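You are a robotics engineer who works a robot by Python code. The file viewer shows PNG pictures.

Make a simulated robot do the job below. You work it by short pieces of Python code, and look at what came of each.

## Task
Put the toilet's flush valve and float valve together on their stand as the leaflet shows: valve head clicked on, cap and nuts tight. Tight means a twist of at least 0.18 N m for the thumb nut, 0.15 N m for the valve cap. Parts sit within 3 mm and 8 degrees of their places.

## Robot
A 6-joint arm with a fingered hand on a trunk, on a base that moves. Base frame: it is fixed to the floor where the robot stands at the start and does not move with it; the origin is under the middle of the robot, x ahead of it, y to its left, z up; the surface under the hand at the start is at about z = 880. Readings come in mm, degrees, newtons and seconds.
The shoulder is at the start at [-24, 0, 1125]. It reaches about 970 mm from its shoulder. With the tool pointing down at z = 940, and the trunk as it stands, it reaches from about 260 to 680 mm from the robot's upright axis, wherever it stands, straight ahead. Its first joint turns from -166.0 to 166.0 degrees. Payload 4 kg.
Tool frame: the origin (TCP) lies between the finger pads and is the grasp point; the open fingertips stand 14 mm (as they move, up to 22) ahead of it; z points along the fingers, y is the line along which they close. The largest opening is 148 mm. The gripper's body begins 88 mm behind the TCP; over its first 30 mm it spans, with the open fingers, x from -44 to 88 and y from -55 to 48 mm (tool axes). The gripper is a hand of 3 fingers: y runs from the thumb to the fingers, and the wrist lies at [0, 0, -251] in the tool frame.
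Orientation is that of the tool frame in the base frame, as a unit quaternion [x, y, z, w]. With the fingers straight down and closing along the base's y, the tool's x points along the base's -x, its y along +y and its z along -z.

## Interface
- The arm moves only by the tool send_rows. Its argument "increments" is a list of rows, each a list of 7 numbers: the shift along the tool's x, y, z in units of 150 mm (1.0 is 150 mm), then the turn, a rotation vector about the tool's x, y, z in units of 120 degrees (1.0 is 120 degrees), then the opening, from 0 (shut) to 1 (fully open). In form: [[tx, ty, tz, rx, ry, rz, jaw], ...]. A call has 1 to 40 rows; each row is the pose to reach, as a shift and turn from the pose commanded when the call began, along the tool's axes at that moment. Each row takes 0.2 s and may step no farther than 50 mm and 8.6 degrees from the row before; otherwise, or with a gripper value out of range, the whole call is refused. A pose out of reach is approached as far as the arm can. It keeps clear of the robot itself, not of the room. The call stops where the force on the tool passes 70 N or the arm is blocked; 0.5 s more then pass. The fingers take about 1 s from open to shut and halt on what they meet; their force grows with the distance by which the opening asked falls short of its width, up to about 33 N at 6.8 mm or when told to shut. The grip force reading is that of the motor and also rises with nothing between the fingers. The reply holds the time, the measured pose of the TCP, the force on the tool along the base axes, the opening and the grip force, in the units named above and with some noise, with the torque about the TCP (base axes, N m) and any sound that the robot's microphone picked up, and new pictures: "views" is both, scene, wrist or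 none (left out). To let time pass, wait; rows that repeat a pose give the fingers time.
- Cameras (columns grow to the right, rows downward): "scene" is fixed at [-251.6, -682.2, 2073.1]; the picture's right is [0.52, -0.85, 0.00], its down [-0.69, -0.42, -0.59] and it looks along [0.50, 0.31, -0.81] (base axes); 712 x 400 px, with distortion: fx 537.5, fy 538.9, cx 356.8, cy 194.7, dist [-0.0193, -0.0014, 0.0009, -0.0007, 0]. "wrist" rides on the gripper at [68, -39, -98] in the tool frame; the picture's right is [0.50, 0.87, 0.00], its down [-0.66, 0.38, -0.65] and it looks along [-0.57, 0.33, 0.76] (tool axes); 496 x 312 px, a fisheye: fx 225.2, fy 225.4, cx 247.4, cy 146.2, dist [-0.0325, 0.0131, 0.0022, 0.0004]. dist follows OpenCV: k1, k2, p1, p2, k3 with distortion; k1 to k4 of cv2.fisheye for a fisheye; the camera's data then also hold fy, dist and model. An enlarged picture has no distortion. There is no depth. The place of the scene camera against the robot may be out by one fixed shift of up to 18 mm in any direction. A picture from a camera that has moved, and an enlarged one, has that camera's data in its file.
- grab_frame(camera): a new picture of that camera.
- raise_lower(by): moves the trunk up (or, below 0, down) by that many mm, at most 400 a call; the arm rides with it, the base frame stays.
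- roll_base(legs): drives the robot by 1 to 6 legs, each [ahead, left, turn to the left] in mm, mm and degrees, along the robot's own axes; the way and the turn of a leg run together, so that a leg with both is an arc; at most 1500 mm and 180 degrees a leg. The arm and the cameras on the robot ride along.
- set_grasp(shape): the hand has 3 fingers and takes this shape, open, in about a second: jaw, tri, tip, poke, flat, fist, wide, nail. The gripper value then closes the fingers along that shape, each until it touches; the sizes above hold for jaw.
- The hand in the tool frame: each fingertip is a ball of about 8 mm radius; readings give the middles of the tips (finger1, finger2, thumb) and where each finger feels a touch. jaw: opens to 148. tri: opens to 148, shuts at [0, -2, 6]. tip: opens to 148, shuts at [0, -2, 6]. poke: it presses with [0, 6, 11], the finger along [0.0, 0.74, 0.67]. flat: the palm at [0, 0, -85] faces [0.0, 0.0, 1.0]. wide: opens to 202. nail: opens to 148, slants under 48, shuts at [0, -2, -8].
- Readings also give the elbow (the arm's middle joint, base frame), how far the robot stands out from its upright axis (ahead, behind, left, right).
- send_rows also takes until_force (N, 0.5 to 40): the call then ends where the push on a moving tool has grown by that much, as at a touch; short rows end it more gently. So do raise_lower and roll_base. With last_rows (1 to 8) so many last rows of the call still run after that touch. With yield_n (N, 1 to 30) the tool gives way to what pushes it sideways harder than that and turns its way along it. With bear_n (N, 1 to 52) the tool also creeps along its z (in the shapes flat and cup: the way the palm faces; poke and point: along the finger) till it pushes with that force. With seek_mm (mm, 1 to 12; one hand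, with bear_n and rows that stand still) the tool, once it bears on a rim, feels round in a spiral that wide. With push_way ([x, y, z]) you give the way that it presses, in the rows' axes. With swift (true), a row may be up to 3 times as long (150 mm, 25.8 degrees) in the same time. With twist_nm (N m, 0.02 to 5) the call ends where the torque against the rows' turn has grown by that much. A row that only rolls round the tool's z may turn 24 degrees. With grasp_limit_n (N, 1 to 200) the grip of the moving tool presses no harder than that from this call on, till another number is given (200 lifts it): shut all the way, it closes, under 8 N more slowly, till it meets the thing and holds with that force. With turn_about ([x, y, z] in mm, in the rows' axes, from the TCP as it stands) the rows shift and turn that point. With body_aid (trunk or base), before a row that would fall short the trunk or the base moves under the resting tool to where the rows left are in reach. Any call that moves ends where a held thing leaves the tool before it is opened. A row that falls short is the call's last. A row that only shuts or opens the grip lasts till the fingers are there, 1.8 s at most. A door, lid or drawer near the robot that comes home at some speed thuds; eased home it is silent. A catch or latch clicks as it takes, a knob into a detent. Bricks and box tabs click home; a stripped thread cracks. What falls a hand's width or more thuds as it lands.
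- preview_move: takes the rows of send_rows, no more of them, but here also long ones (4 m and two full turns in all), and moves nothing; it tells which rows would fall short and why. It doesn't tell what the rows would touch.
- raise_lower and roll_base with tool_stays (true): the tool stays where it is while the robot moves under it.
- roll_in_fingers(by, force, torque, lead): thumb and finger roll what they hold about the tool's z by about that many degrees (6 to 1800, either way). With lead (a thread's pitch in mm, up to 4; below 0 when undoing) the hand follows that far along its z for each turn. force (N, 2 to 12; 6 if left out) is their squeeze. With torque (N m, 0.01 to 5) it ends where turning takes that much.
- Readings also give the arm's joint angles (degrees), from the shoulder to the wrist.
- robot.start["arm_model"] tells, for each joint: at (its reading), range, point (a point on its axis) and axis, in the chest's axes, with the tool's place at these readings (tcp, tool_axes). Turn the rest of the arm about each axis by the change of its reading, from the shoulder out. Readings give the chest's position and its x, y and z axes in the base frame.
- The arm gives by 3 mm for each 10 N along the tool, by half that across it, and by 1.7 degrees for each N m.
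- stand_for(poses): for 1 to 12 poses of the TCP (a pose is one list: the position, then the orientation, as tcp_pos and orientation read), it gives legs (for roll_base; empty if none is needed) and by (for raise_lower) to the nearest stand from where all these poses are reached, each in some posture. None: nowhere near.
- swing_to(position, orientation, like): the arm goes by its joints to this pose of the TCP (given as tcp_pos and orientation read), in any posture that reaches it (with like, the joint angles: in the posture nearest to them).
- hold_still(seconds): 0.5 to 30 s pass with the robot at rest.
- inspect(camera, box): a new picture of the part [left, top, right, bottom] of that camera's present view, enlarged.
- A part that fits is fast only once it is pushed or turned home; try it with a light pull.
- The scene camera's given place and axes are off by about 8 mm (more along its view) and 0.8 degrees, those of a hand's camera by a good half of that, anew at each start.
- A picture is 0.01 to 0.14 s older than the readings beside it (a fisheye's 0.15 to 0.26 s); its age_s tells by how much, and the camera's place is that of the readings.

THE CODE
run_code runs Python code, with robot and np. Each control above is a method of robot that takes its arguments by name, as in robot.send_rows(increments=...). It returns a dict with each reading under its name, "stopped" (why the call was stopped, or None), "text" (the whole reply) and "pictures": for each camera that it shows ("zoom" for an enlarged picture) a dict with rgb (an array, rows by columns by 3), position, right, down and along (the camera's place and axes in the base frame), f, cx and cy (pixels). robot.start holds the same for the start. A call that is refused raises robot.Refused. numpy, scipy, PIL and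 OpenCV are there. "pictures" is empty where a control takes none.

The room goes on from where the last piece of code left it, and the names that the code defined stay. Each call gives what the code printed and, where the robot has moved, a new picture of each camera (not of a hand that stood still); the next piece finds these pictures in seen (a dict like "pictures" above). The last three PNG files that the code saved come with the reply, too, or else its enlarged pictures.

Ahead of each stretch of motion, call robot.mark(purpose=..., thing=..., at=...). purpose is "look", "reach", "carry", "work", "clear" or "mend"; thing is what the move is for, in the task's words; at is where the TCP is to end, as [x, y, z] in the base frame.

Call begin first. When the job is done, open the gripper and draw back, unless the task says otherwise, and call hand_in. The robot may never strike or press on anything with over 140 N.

Request:
begin()

```text
The code runs in /workdir/runs/start0.
time: 0.0
tcp_pos: [358.0, -245.0, 1192.6]
orientation: [0.0, 1.0, 0.0, 0.0]
ft_force: [0.6, -0.2, -0.4]
wrist_torque: [0.03, -0.03, -0.01]
width: 147.9
gripper_force: 0.1
shape: jaw
fingertips: [[70.8, 40.9, 6.8], [-71.5, 41.1, 6.3], [0.1, -82.3, 5.8]]
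joint angles: [36.1, 4.7, 0.0, 92.2, 4.6, 77.0, -126.9]
elbow: [79.7, -39.9, 1485.8]
trunk travel left (down, up): [-275.0, 42.0]
robot x, y, heading: [-1.5, 1.9, -0.0]
stands out: [440.0, 278.0, 355.0, 336.0]
chest position: [-54.0, -1.5, 1128.6]
chest axes: [[0.9912, 0.0, -0.1322], [0.0, 1.0, 0.0], [0.1322, 0.0, 0.9912]]
at 0 s; pictures: scene, wrist
```

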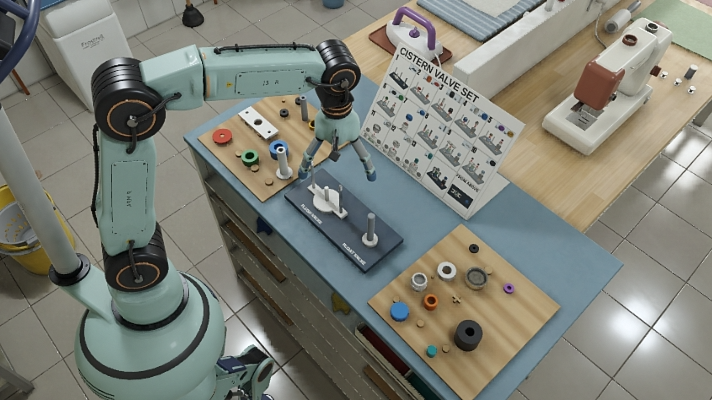

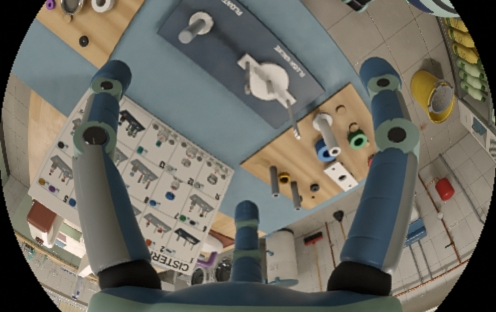

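```python
print(robot.start.keys())
for k,v in robot.start.items():
    if k!='pictures': print(k,v)
for c,p in robot.start['pictures'].items():
    print(c,{k:v for k,v in p.items() if k!='rgb'})
r=robot.inspect(camera='scene',box=[360,40,530,225])
print({k:v for k,v in r['pictures']['zoom'].items() if k!='rgb'}, r['pictures']['zoom']['rgb'].shape)
r=robot.inspect(camera='scene',box=[190,85,350,210])
r=robot.inspect(camera='scene',box=[360,220,570,400])
```

```text
dict_keys(['stopped', 'text', 'time', 'tcp_pos', 'orientation', 'ft_force', 'wrist_torque', 'width', 'gripper_force', 'shape', 'fingertips', 'joint angles', 'elbow', 'trunk travel left (down, up)', 'robot x, y, heading', 'stands out', 'chest position', 'chest axes', 'pictures', 'arm_model'])
stopped None
text time: 0.0
tcp_pos: [358.0, -245.0, 1192.6]
orientation: [0.0, 1.0, 0.0, 0.0]
ft_force: [0.6, -0.2, -0.4]
wrist_torque: [0.03, -0.03, -0.01]
width: 147.9
gripper_force: 0.1
shape: jaw
fingertips: [[70.8, 40.9, 6.8], [-71.5, 41.1, 6.3], [0.1, -82.3, 5.8]]
joint angles: [36.1, 4.7, 0.0, 92.2, 4.6, 77.0, -126.9]
elbow: [79.7, -39.9, 1485.8]
trunk travel left (down, up): [-275.0, 42.0]
robot x, y, heading: [-1.5, 1.9, -0.0]
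stands out: [440.0, 278.0, 355.0, 336.0]
chest position: [-54.0, -1.5, 1128.6]
chest axes: [[0.9912, 0.0, -0.1322], [0.0, 1.0, 0.0], [0.1322, 0.0, 0.9912]]
time 0.0
tcp_pos [358.0, -245.0, 1192.6]
orientation [0.0, 1.0, 0.0, 0.0]
ft_force [0.6, -0.2, -0.4]
wrist_torque [0.03, -0.03, -0.01]
width 147.9
gripper_force 0.1
shape jaw
fingertips [[70.8, 40.9, 6.8], [-71.5, 41.1, 6.3], [0.1, -82.3, 5.8]]
joint angles [36.1, 4.7, 0.0, 92.2, 4.6, 77.0, -126.9]
elbow [79.7, -39.9, 1485.8]
trunk travel left (down, up) [-275.0, 42.0]
robot x, y, heading [-1.5, 1.9, -0.0]
stands out [440.0, 278.0, 355.0, 336.0]
chest position [-54.0, -1.5, 1128.6]
chest axes [[0.9912, 0.0, -0.1322], [0.0, 1.0, 0.0], [0.1322, 0.0, 0.9912]]
arm_model {'at': [36.09, 4.74, 0.0, 92.18, 4.59, 76.96, -126.89], 'range': [[-164.0, 164.0], [-84.0, 118.0], [0.0, 0.0], [2.0, 147.0], [-164.0, 164.0], [-115.0, 115.0], [-172.0, 172.0]], 'point': [[30.0, 0.0, -167.5], [30.0, 0.0, 0.0], [37.5, -5.5, 111.9], [85.6, -40.5, 370.0], [178.0, -107.9, 394.4], [366.6, -245.3, 366.1], [375.8, -245.3, 296.7]], 'axis': [[0.0, 0.0, -1.0], [0.5891, 0.8081, 0.0], [0.0, 0.0, 0.0], [0.5891, 0.8081, 0.0], [0.8022, -0.5848, -0.1204], [0.595, 0.7998, 0.0794], [0.1324, -0.0001, -0.9912]], 'slides': [False, False, False, False, False, False, False], 'tcp': [399.7, -245.4, 117.6], 'tool_axes': [[-0.9912, -0.0001, -0.1324], [-0.0001, 1.0, -0.0001], [0.1324, -0.0001, -0.9912]]}
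scene {'position': array([-251.6, -682.2, 2073.1]), 'right': array([ 0.5218, -0.8531,  0.    ]), 'down': array([-0.6918, -0.4232, -0.5851]), 'along': array([ 0.4991,  0.3053, -0.811 ]), 'f': 537.5, 'cx': 356.8, 'cy': 194.7, 'fy': 538.9, 'dist': array([-0.0193, -0.0014,  0.0009, -0.0007,  0.    ]), 'model': 'radial', 'age_s': 0.019}
wrist {'position': array([ 289.8, -286.6, 1290.1]), 'right': array([-4.996e-01,  8.663e-01,  1.000e-04]), 'down': array([0.6557, 0.3782, 0.6534]), 'along': array([ 0.566 ,  0.3265, -0.757 ]), 'f': 225.2, 'cx': 247.4, 'cy': 146.2, 'fy': 225.4, 'dist': array([-0.0325,  0.0131,  0.0022,  0.0004]), 'model': 'fisheye', 'age_s': 0.235}
{'position': array([-251.6, -682.2, 2073.1]), 'right': array([ 0.5218, -0.8531,  0.    ]), 'down': array([-0.6918, -0.4232, -0.5851]), 'along': array([ 0.4991,  0.3053, -0.811 ]), 'f': 1153.2, 'cx': 165.7, 'cy': 332.7, 'age_s': 0.019} (398, 712, 3)
at 0 s; pictures: 002_zoom.png, 003_zoom.png, 004_zoom.png
```

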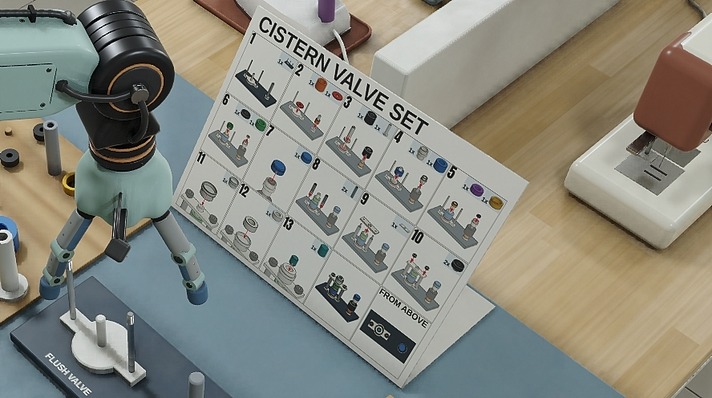

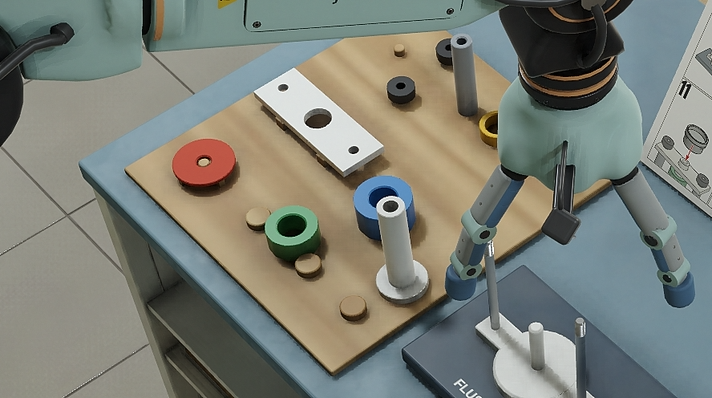

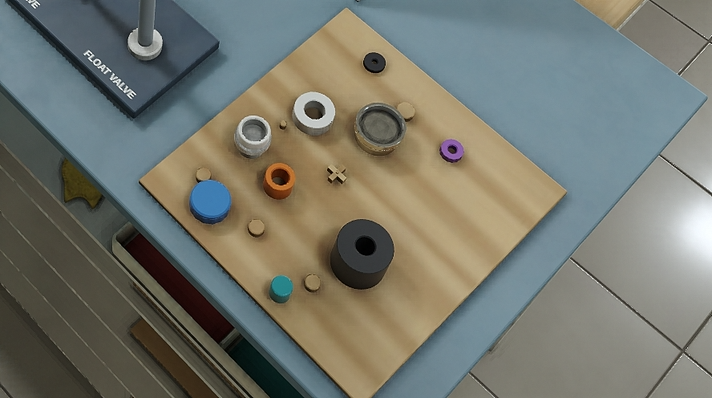

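```python
from PIL import Image
import cv2
def zoom(cam,box):
    return robot.inspect(camera=cam,box=box)['pictures']['zoom']
def save(name,rgb,s=1):
    im=Image.fromarray(rgb)
    if s!=1: im=im.resize((int(im.width*s),int(im.height*s)),Image.LANCZOS)
    im.save(name)
z=zoom('scene',[375,55,465,115]); save('a.png',z['rgb'],2); print(z['f'],z['rgb'].shape)
z=zoom('scene',[430,85,520,155]); save('b.png',z['rgb'],2); print(z['f'])
z=zoom('scene',[360,105,450,175]); save('c.png',z['rgb'],2); print(z['f'])
```

```text
3551.9 (398, 712, 3)
3043.9
3054.9
at 0 s; pictures: a.png, b.png, c.png
```

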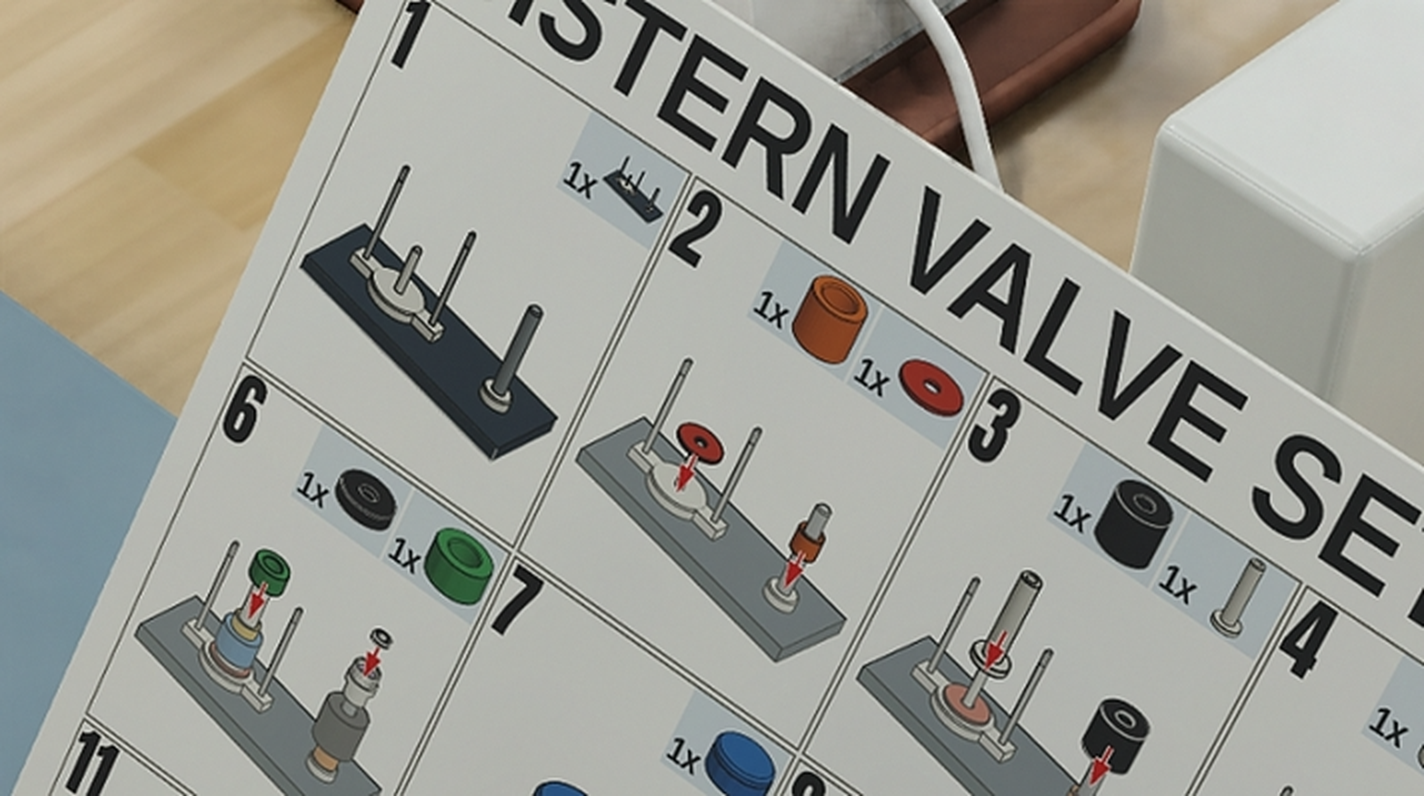

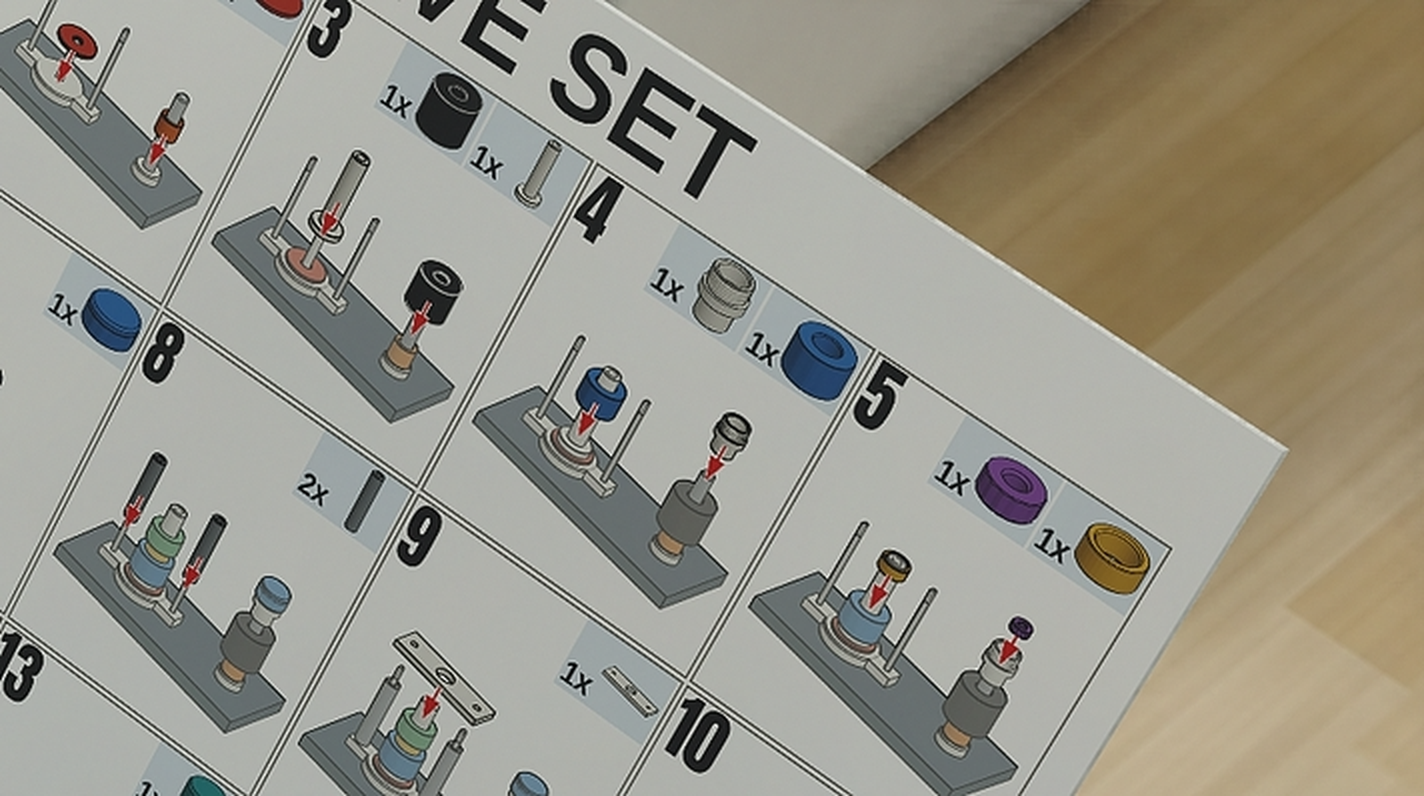

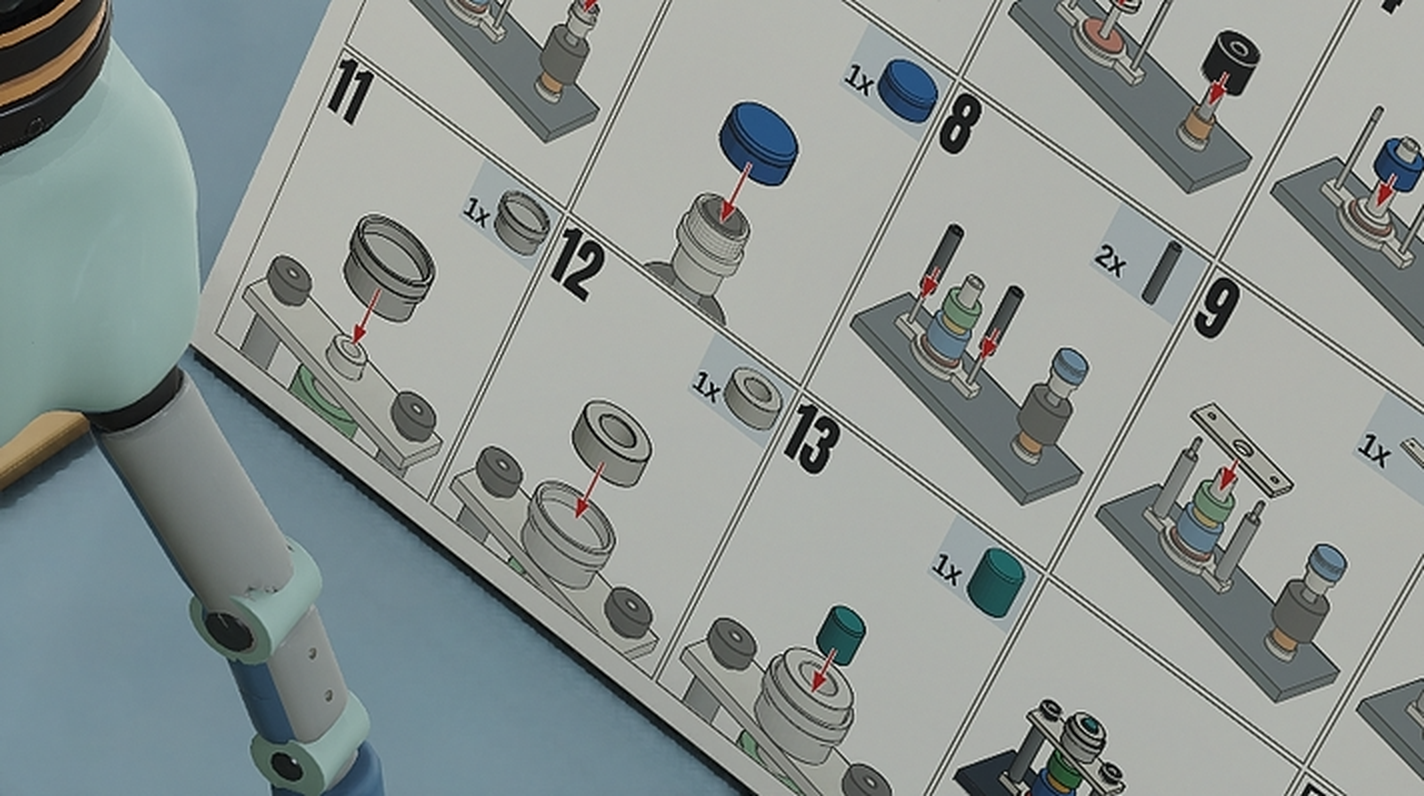

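```python
z=zoom('scene',[420,145,510,215]); save('a.png',z['rgb'],2); print(z['f'],z['rgb'].shape)
z=zoom('scene',[285,165,405,275]); save('b.png',z['rgb'],2); print(z['f'])
z=zoom('scene',[290,165,370,225]); save('c.png',z['rgb'],2); print(z['f'])
```

```text
3054.9 (398, 712, 3)
1948.1
3571.9
at 0 s; pictures: a.png, b.png, c.png
```

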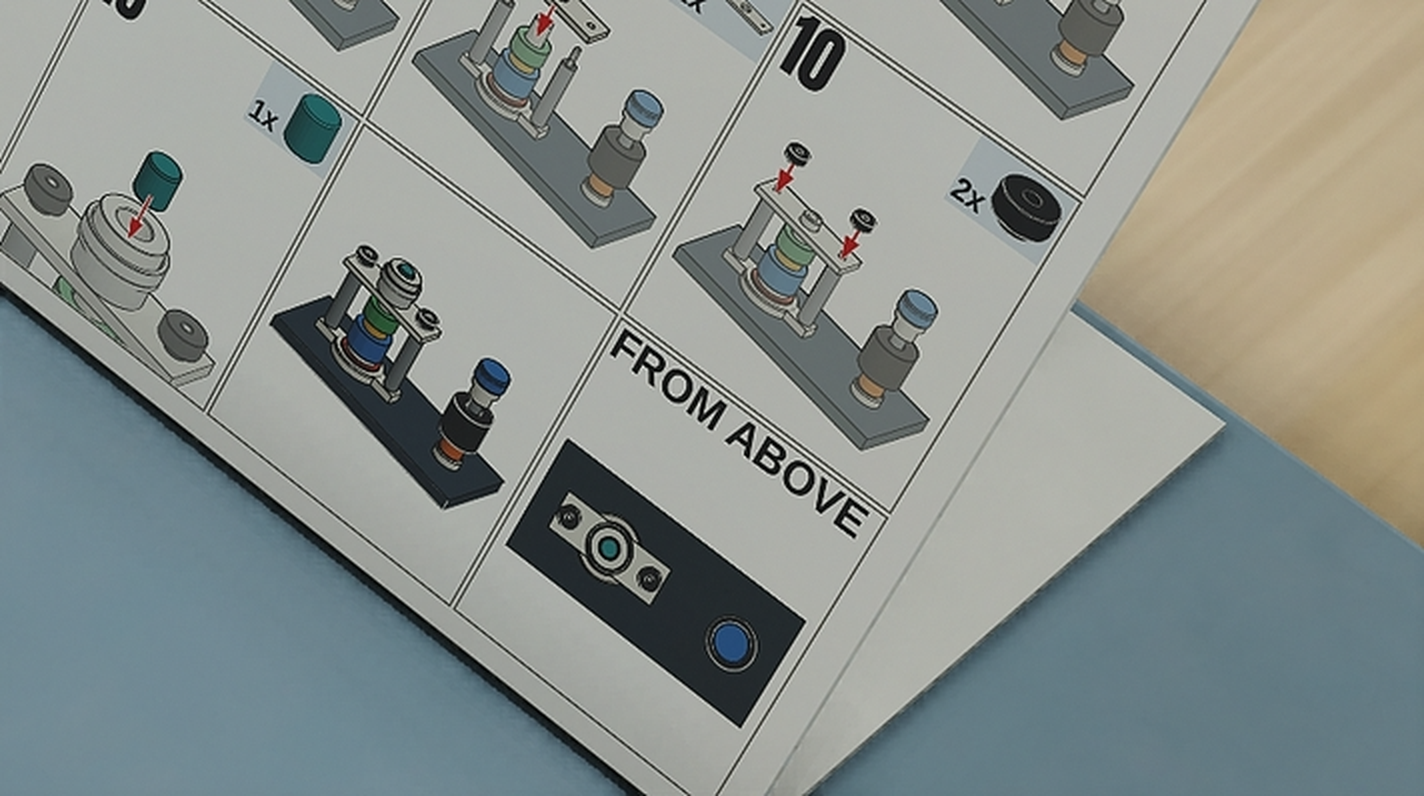

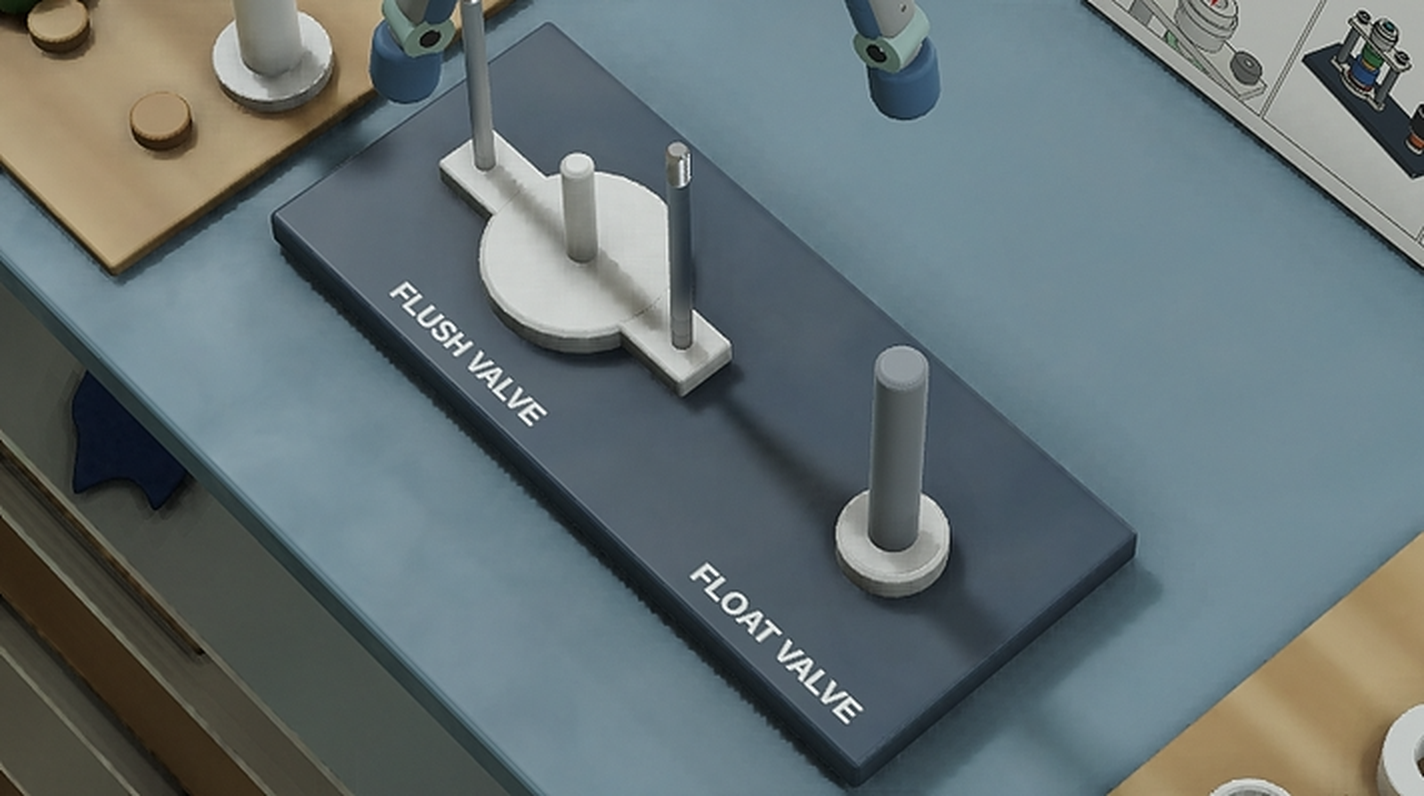

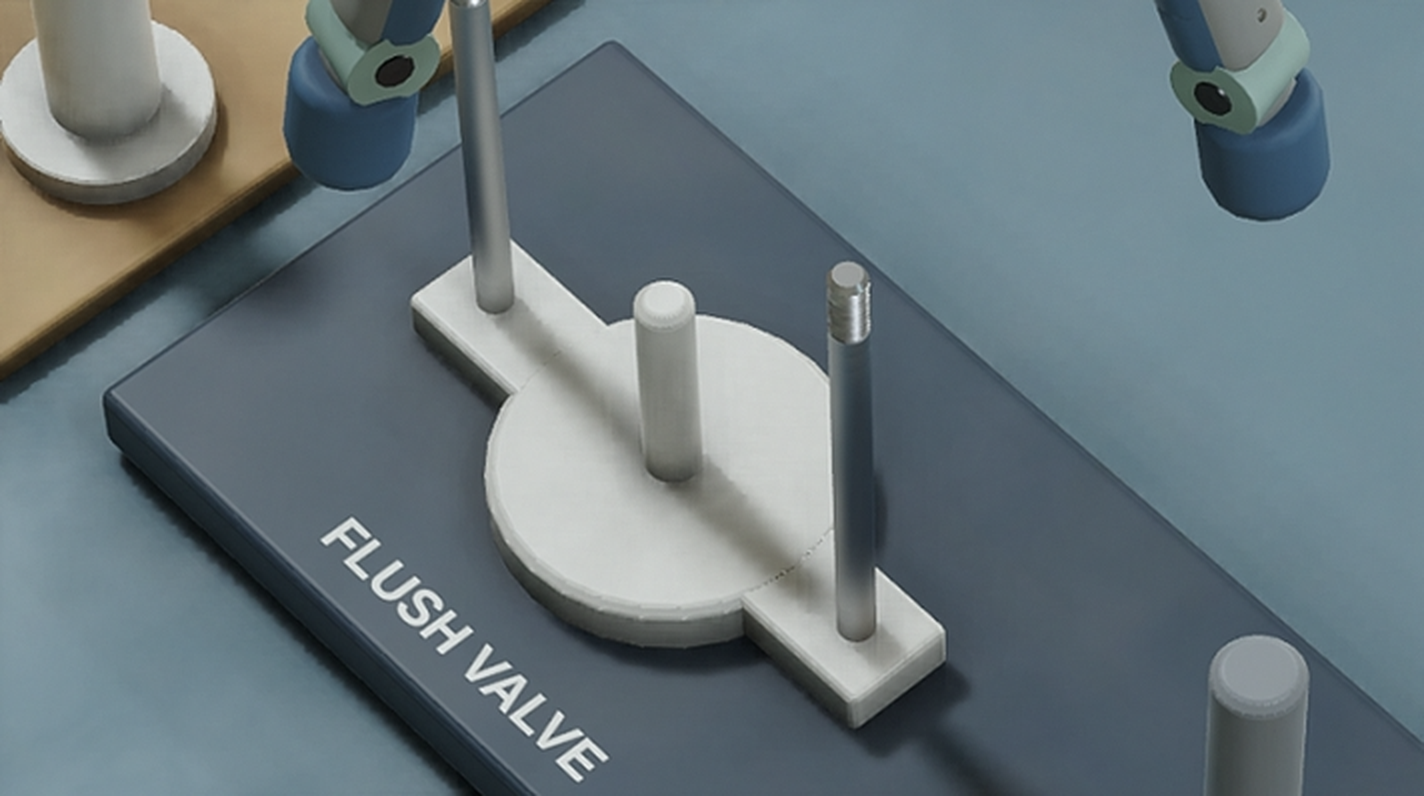

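```python
z=zoom('scene',[385,255,465,325]); save('a.png',z['rgb'],2); print(z['f'],z['rgb'].shape)
z=zoom('scene',[440,238,525,305]); save('b.png',z['rgb'],2); print(z['f'])
z=zoom('scene',[410,300,495,365]); save('c.png',z['rgb'],2); print(z['f'])
```

```text
3054.9 (398, 712, 3)
3189.6
3276.2
at 0 s; pictures: a.png, b.png, c.png
```

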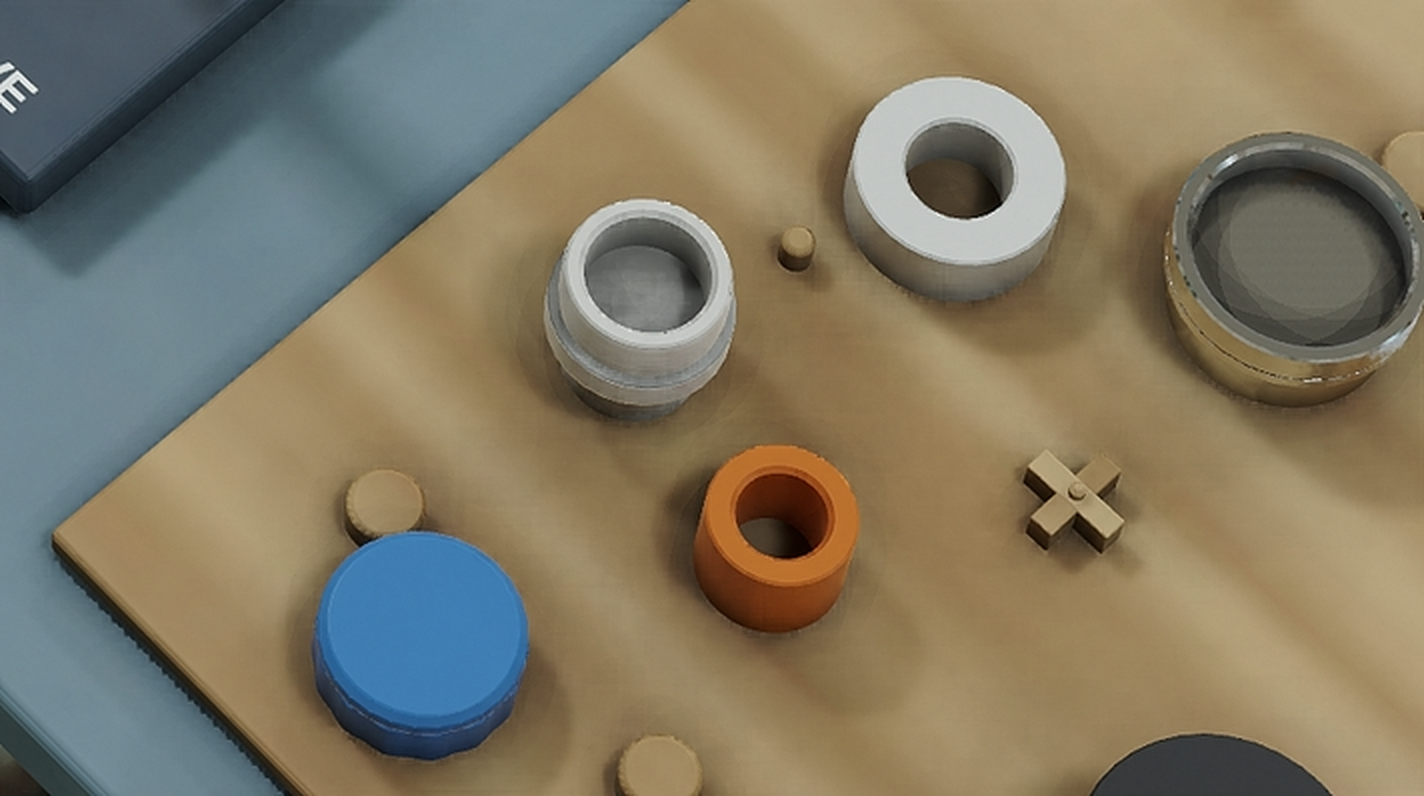

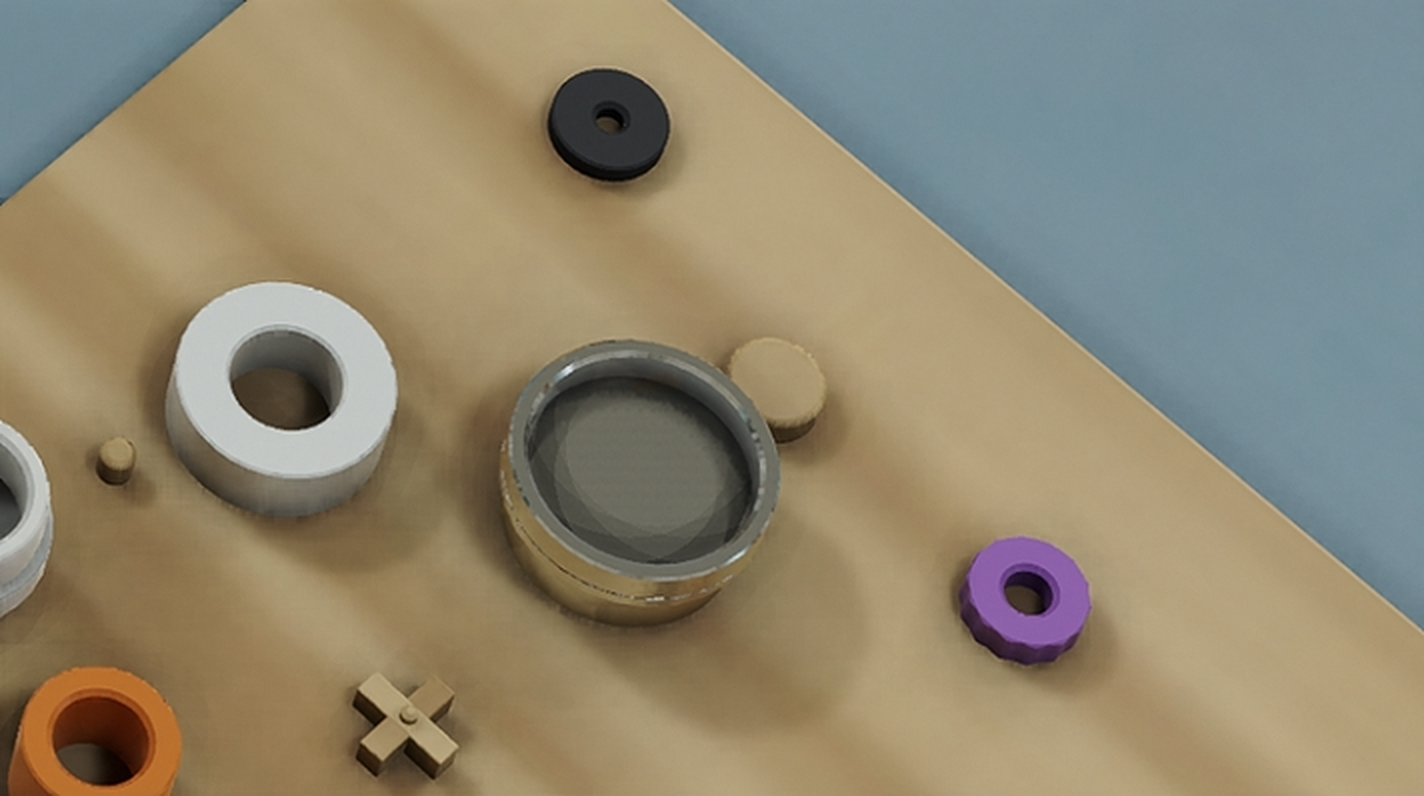

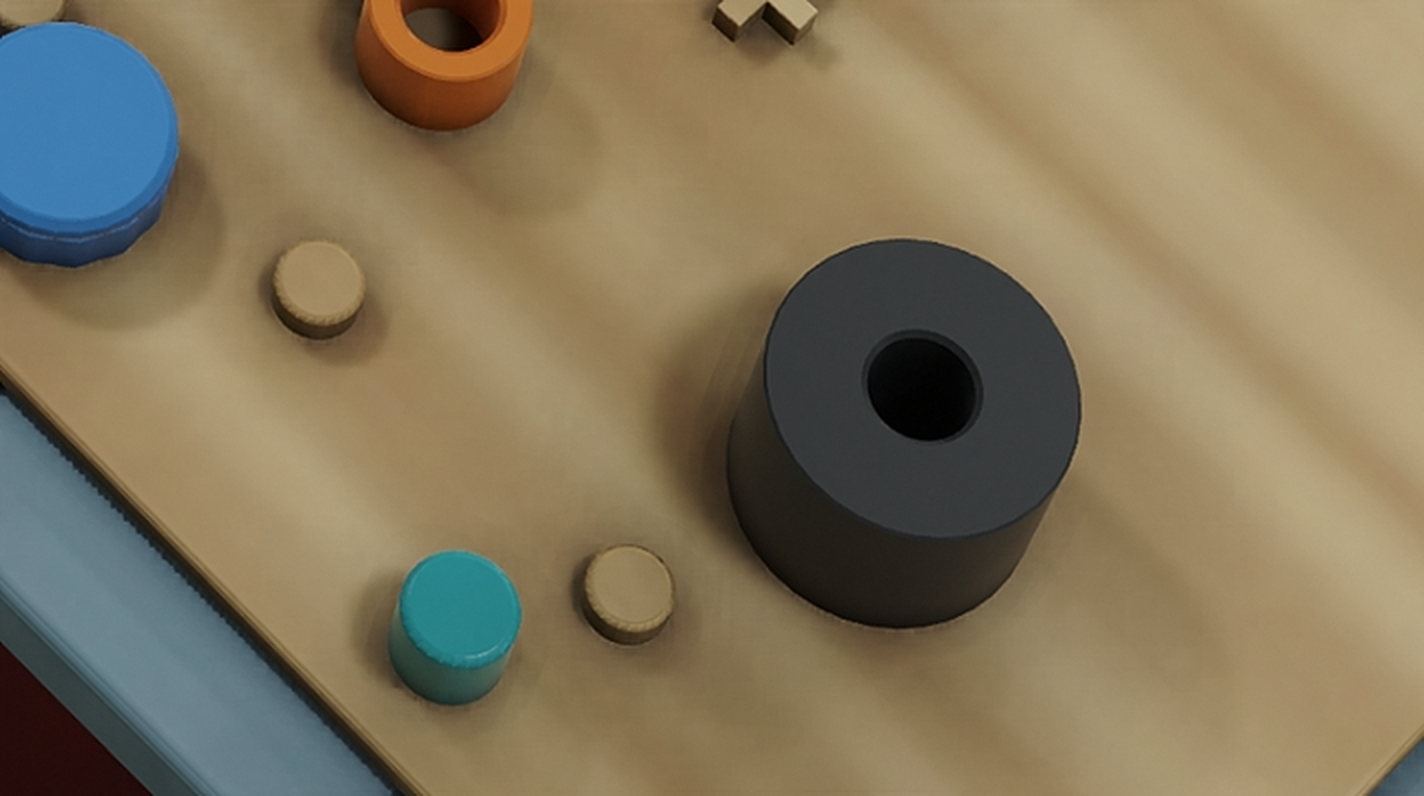

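```python
z=zoom('scene',[205,100,290,160]); save('a.png',z['rgb'],2); print(z['f'],z['rgb'].shape)
z=zoom('scene',[225,130,310,195]); save('b.png',z['rgb'],2); print(z['f'])
z=zoom('scene',[260,85,335,140]); save('c.png',z['rgb'],2); print(z['f'])
```

```text
3556.9 (398, 712, 3)
3289.0
3884.2
at 0 s; pictures: a.png, b.png, c.png
```

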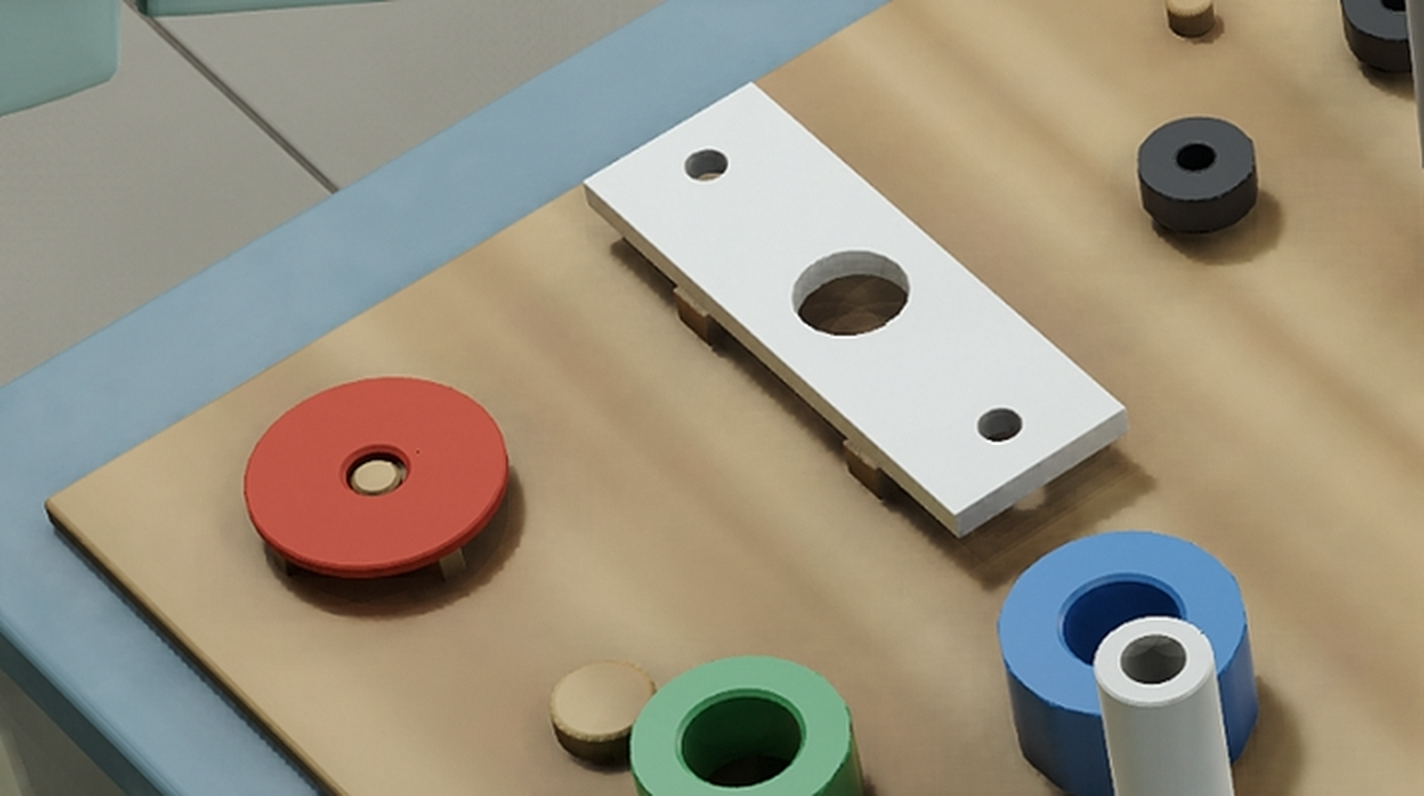

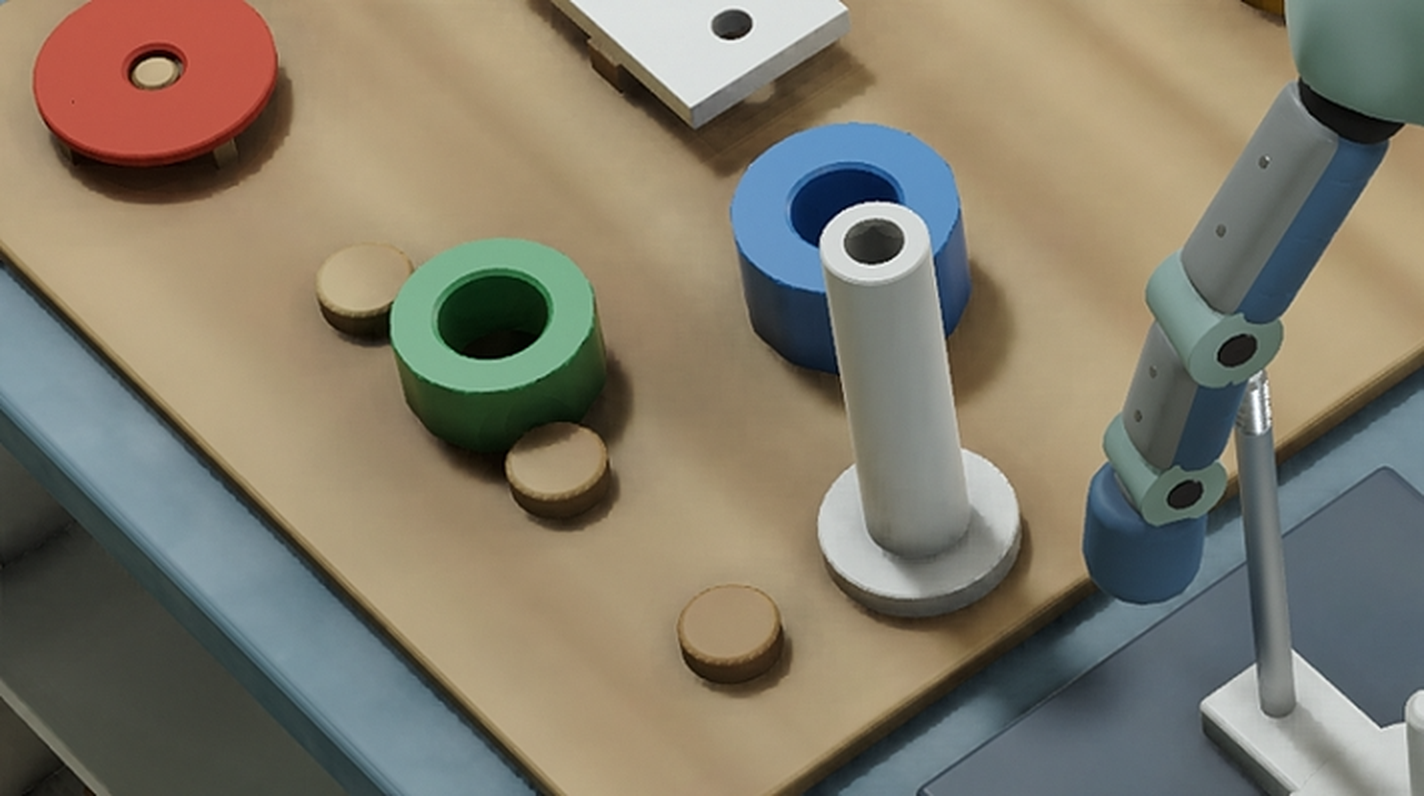

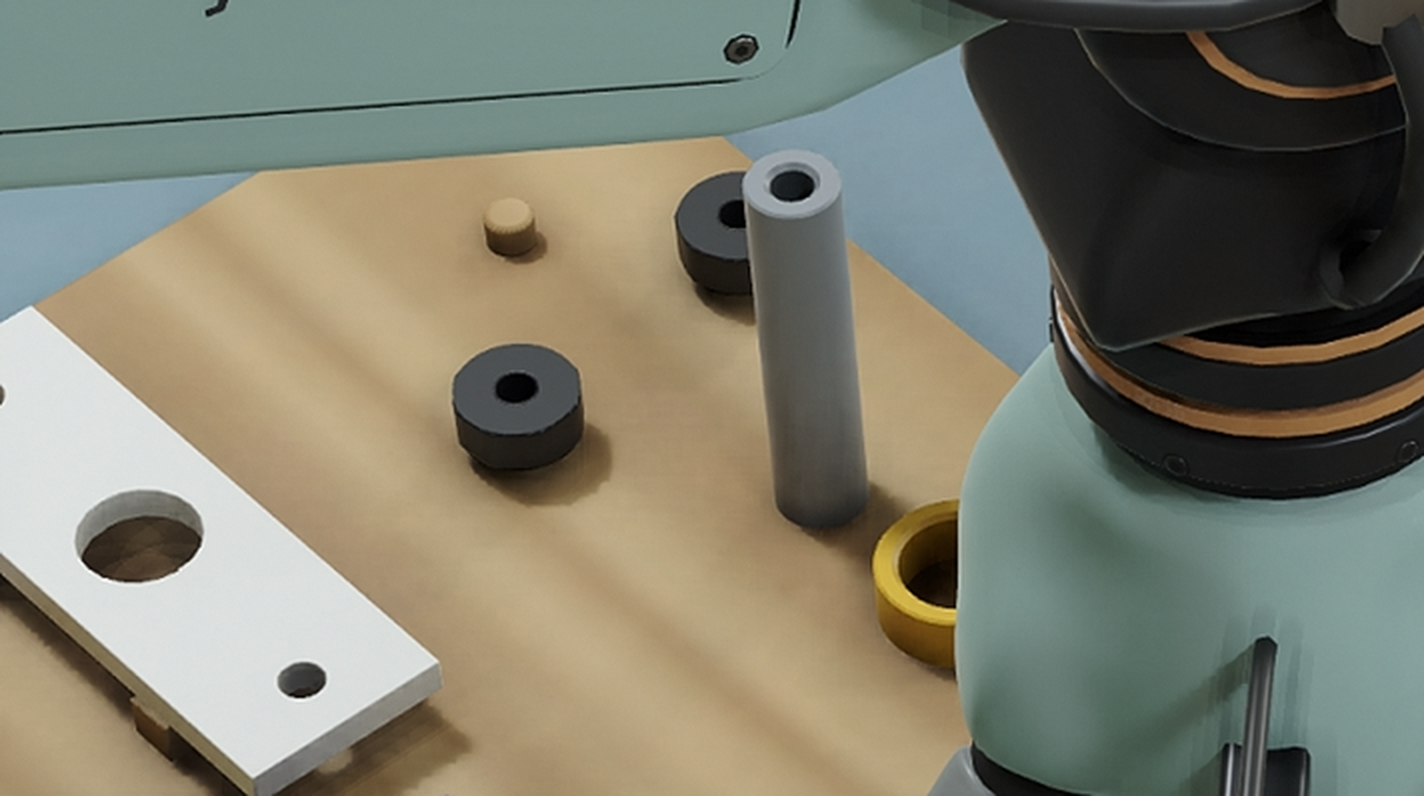

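```python
W0={}
z=zoom('wrist',[160,0,330,140]); save('a.png',z['rgb'],2); print({k:v for k,v in z.items() if k!='rgb'},z['rgb'].shape); W0['a']=z
z=zoom('wrist',[240,85,385,215]); save('b.png',z['rgb'],2); print({k:v for k,v in z.items() if k!='rgb'}); W0['b']=z
z=zoom('wrist',[30,0,150,80]); save('c.png',z['rgb'],2); print({k:v for k,v in z.items() if k!='rgb'}); W0['c']=z
```

```text
{'position': array([ 289.8, -286.6, 1290.1]), 'right': array([-4.996e-01,  8.663e-01,  1.000e-04]), 'down': array([0.6557, 0.3782, 0.6534]), 'along': array([ 0.566 ,  0.3265, -0.757 ]), 'f': 517.4, 'cx': 255.9, 'cy': 468.7, 'age_s': 0.235} (496, 496, 3)
{'position': array([ 289.8, -286.6, 1290.1]), 'right': array([-4.996e-01,  8.663e-01,  1.000e-04]), 'down': array([0.6557, 0.3782, 0.6534]), 'along': array([ 0.566 ,  0.3265, -0.757 ]), 'f': 640.4, 'cx': 21.5, 'cy': 233.8, 'age_s': 0.235}
{'position': array([ 289.8, -286.6, 1290.1]), 'right': array([-4.996e-01,  8.663e-01,  1.000e-04]), 'down': array([0.6557, 0.3782, 0.6534]), 'along': array([ 0.566 ,  0.3265, -0.757 ]), 'f': 272.9, 'cx': 585.1, 'cy': 585.1, 'age_s': 0.235}
at 0 s; pictures: a.png, b.png, c.png
```

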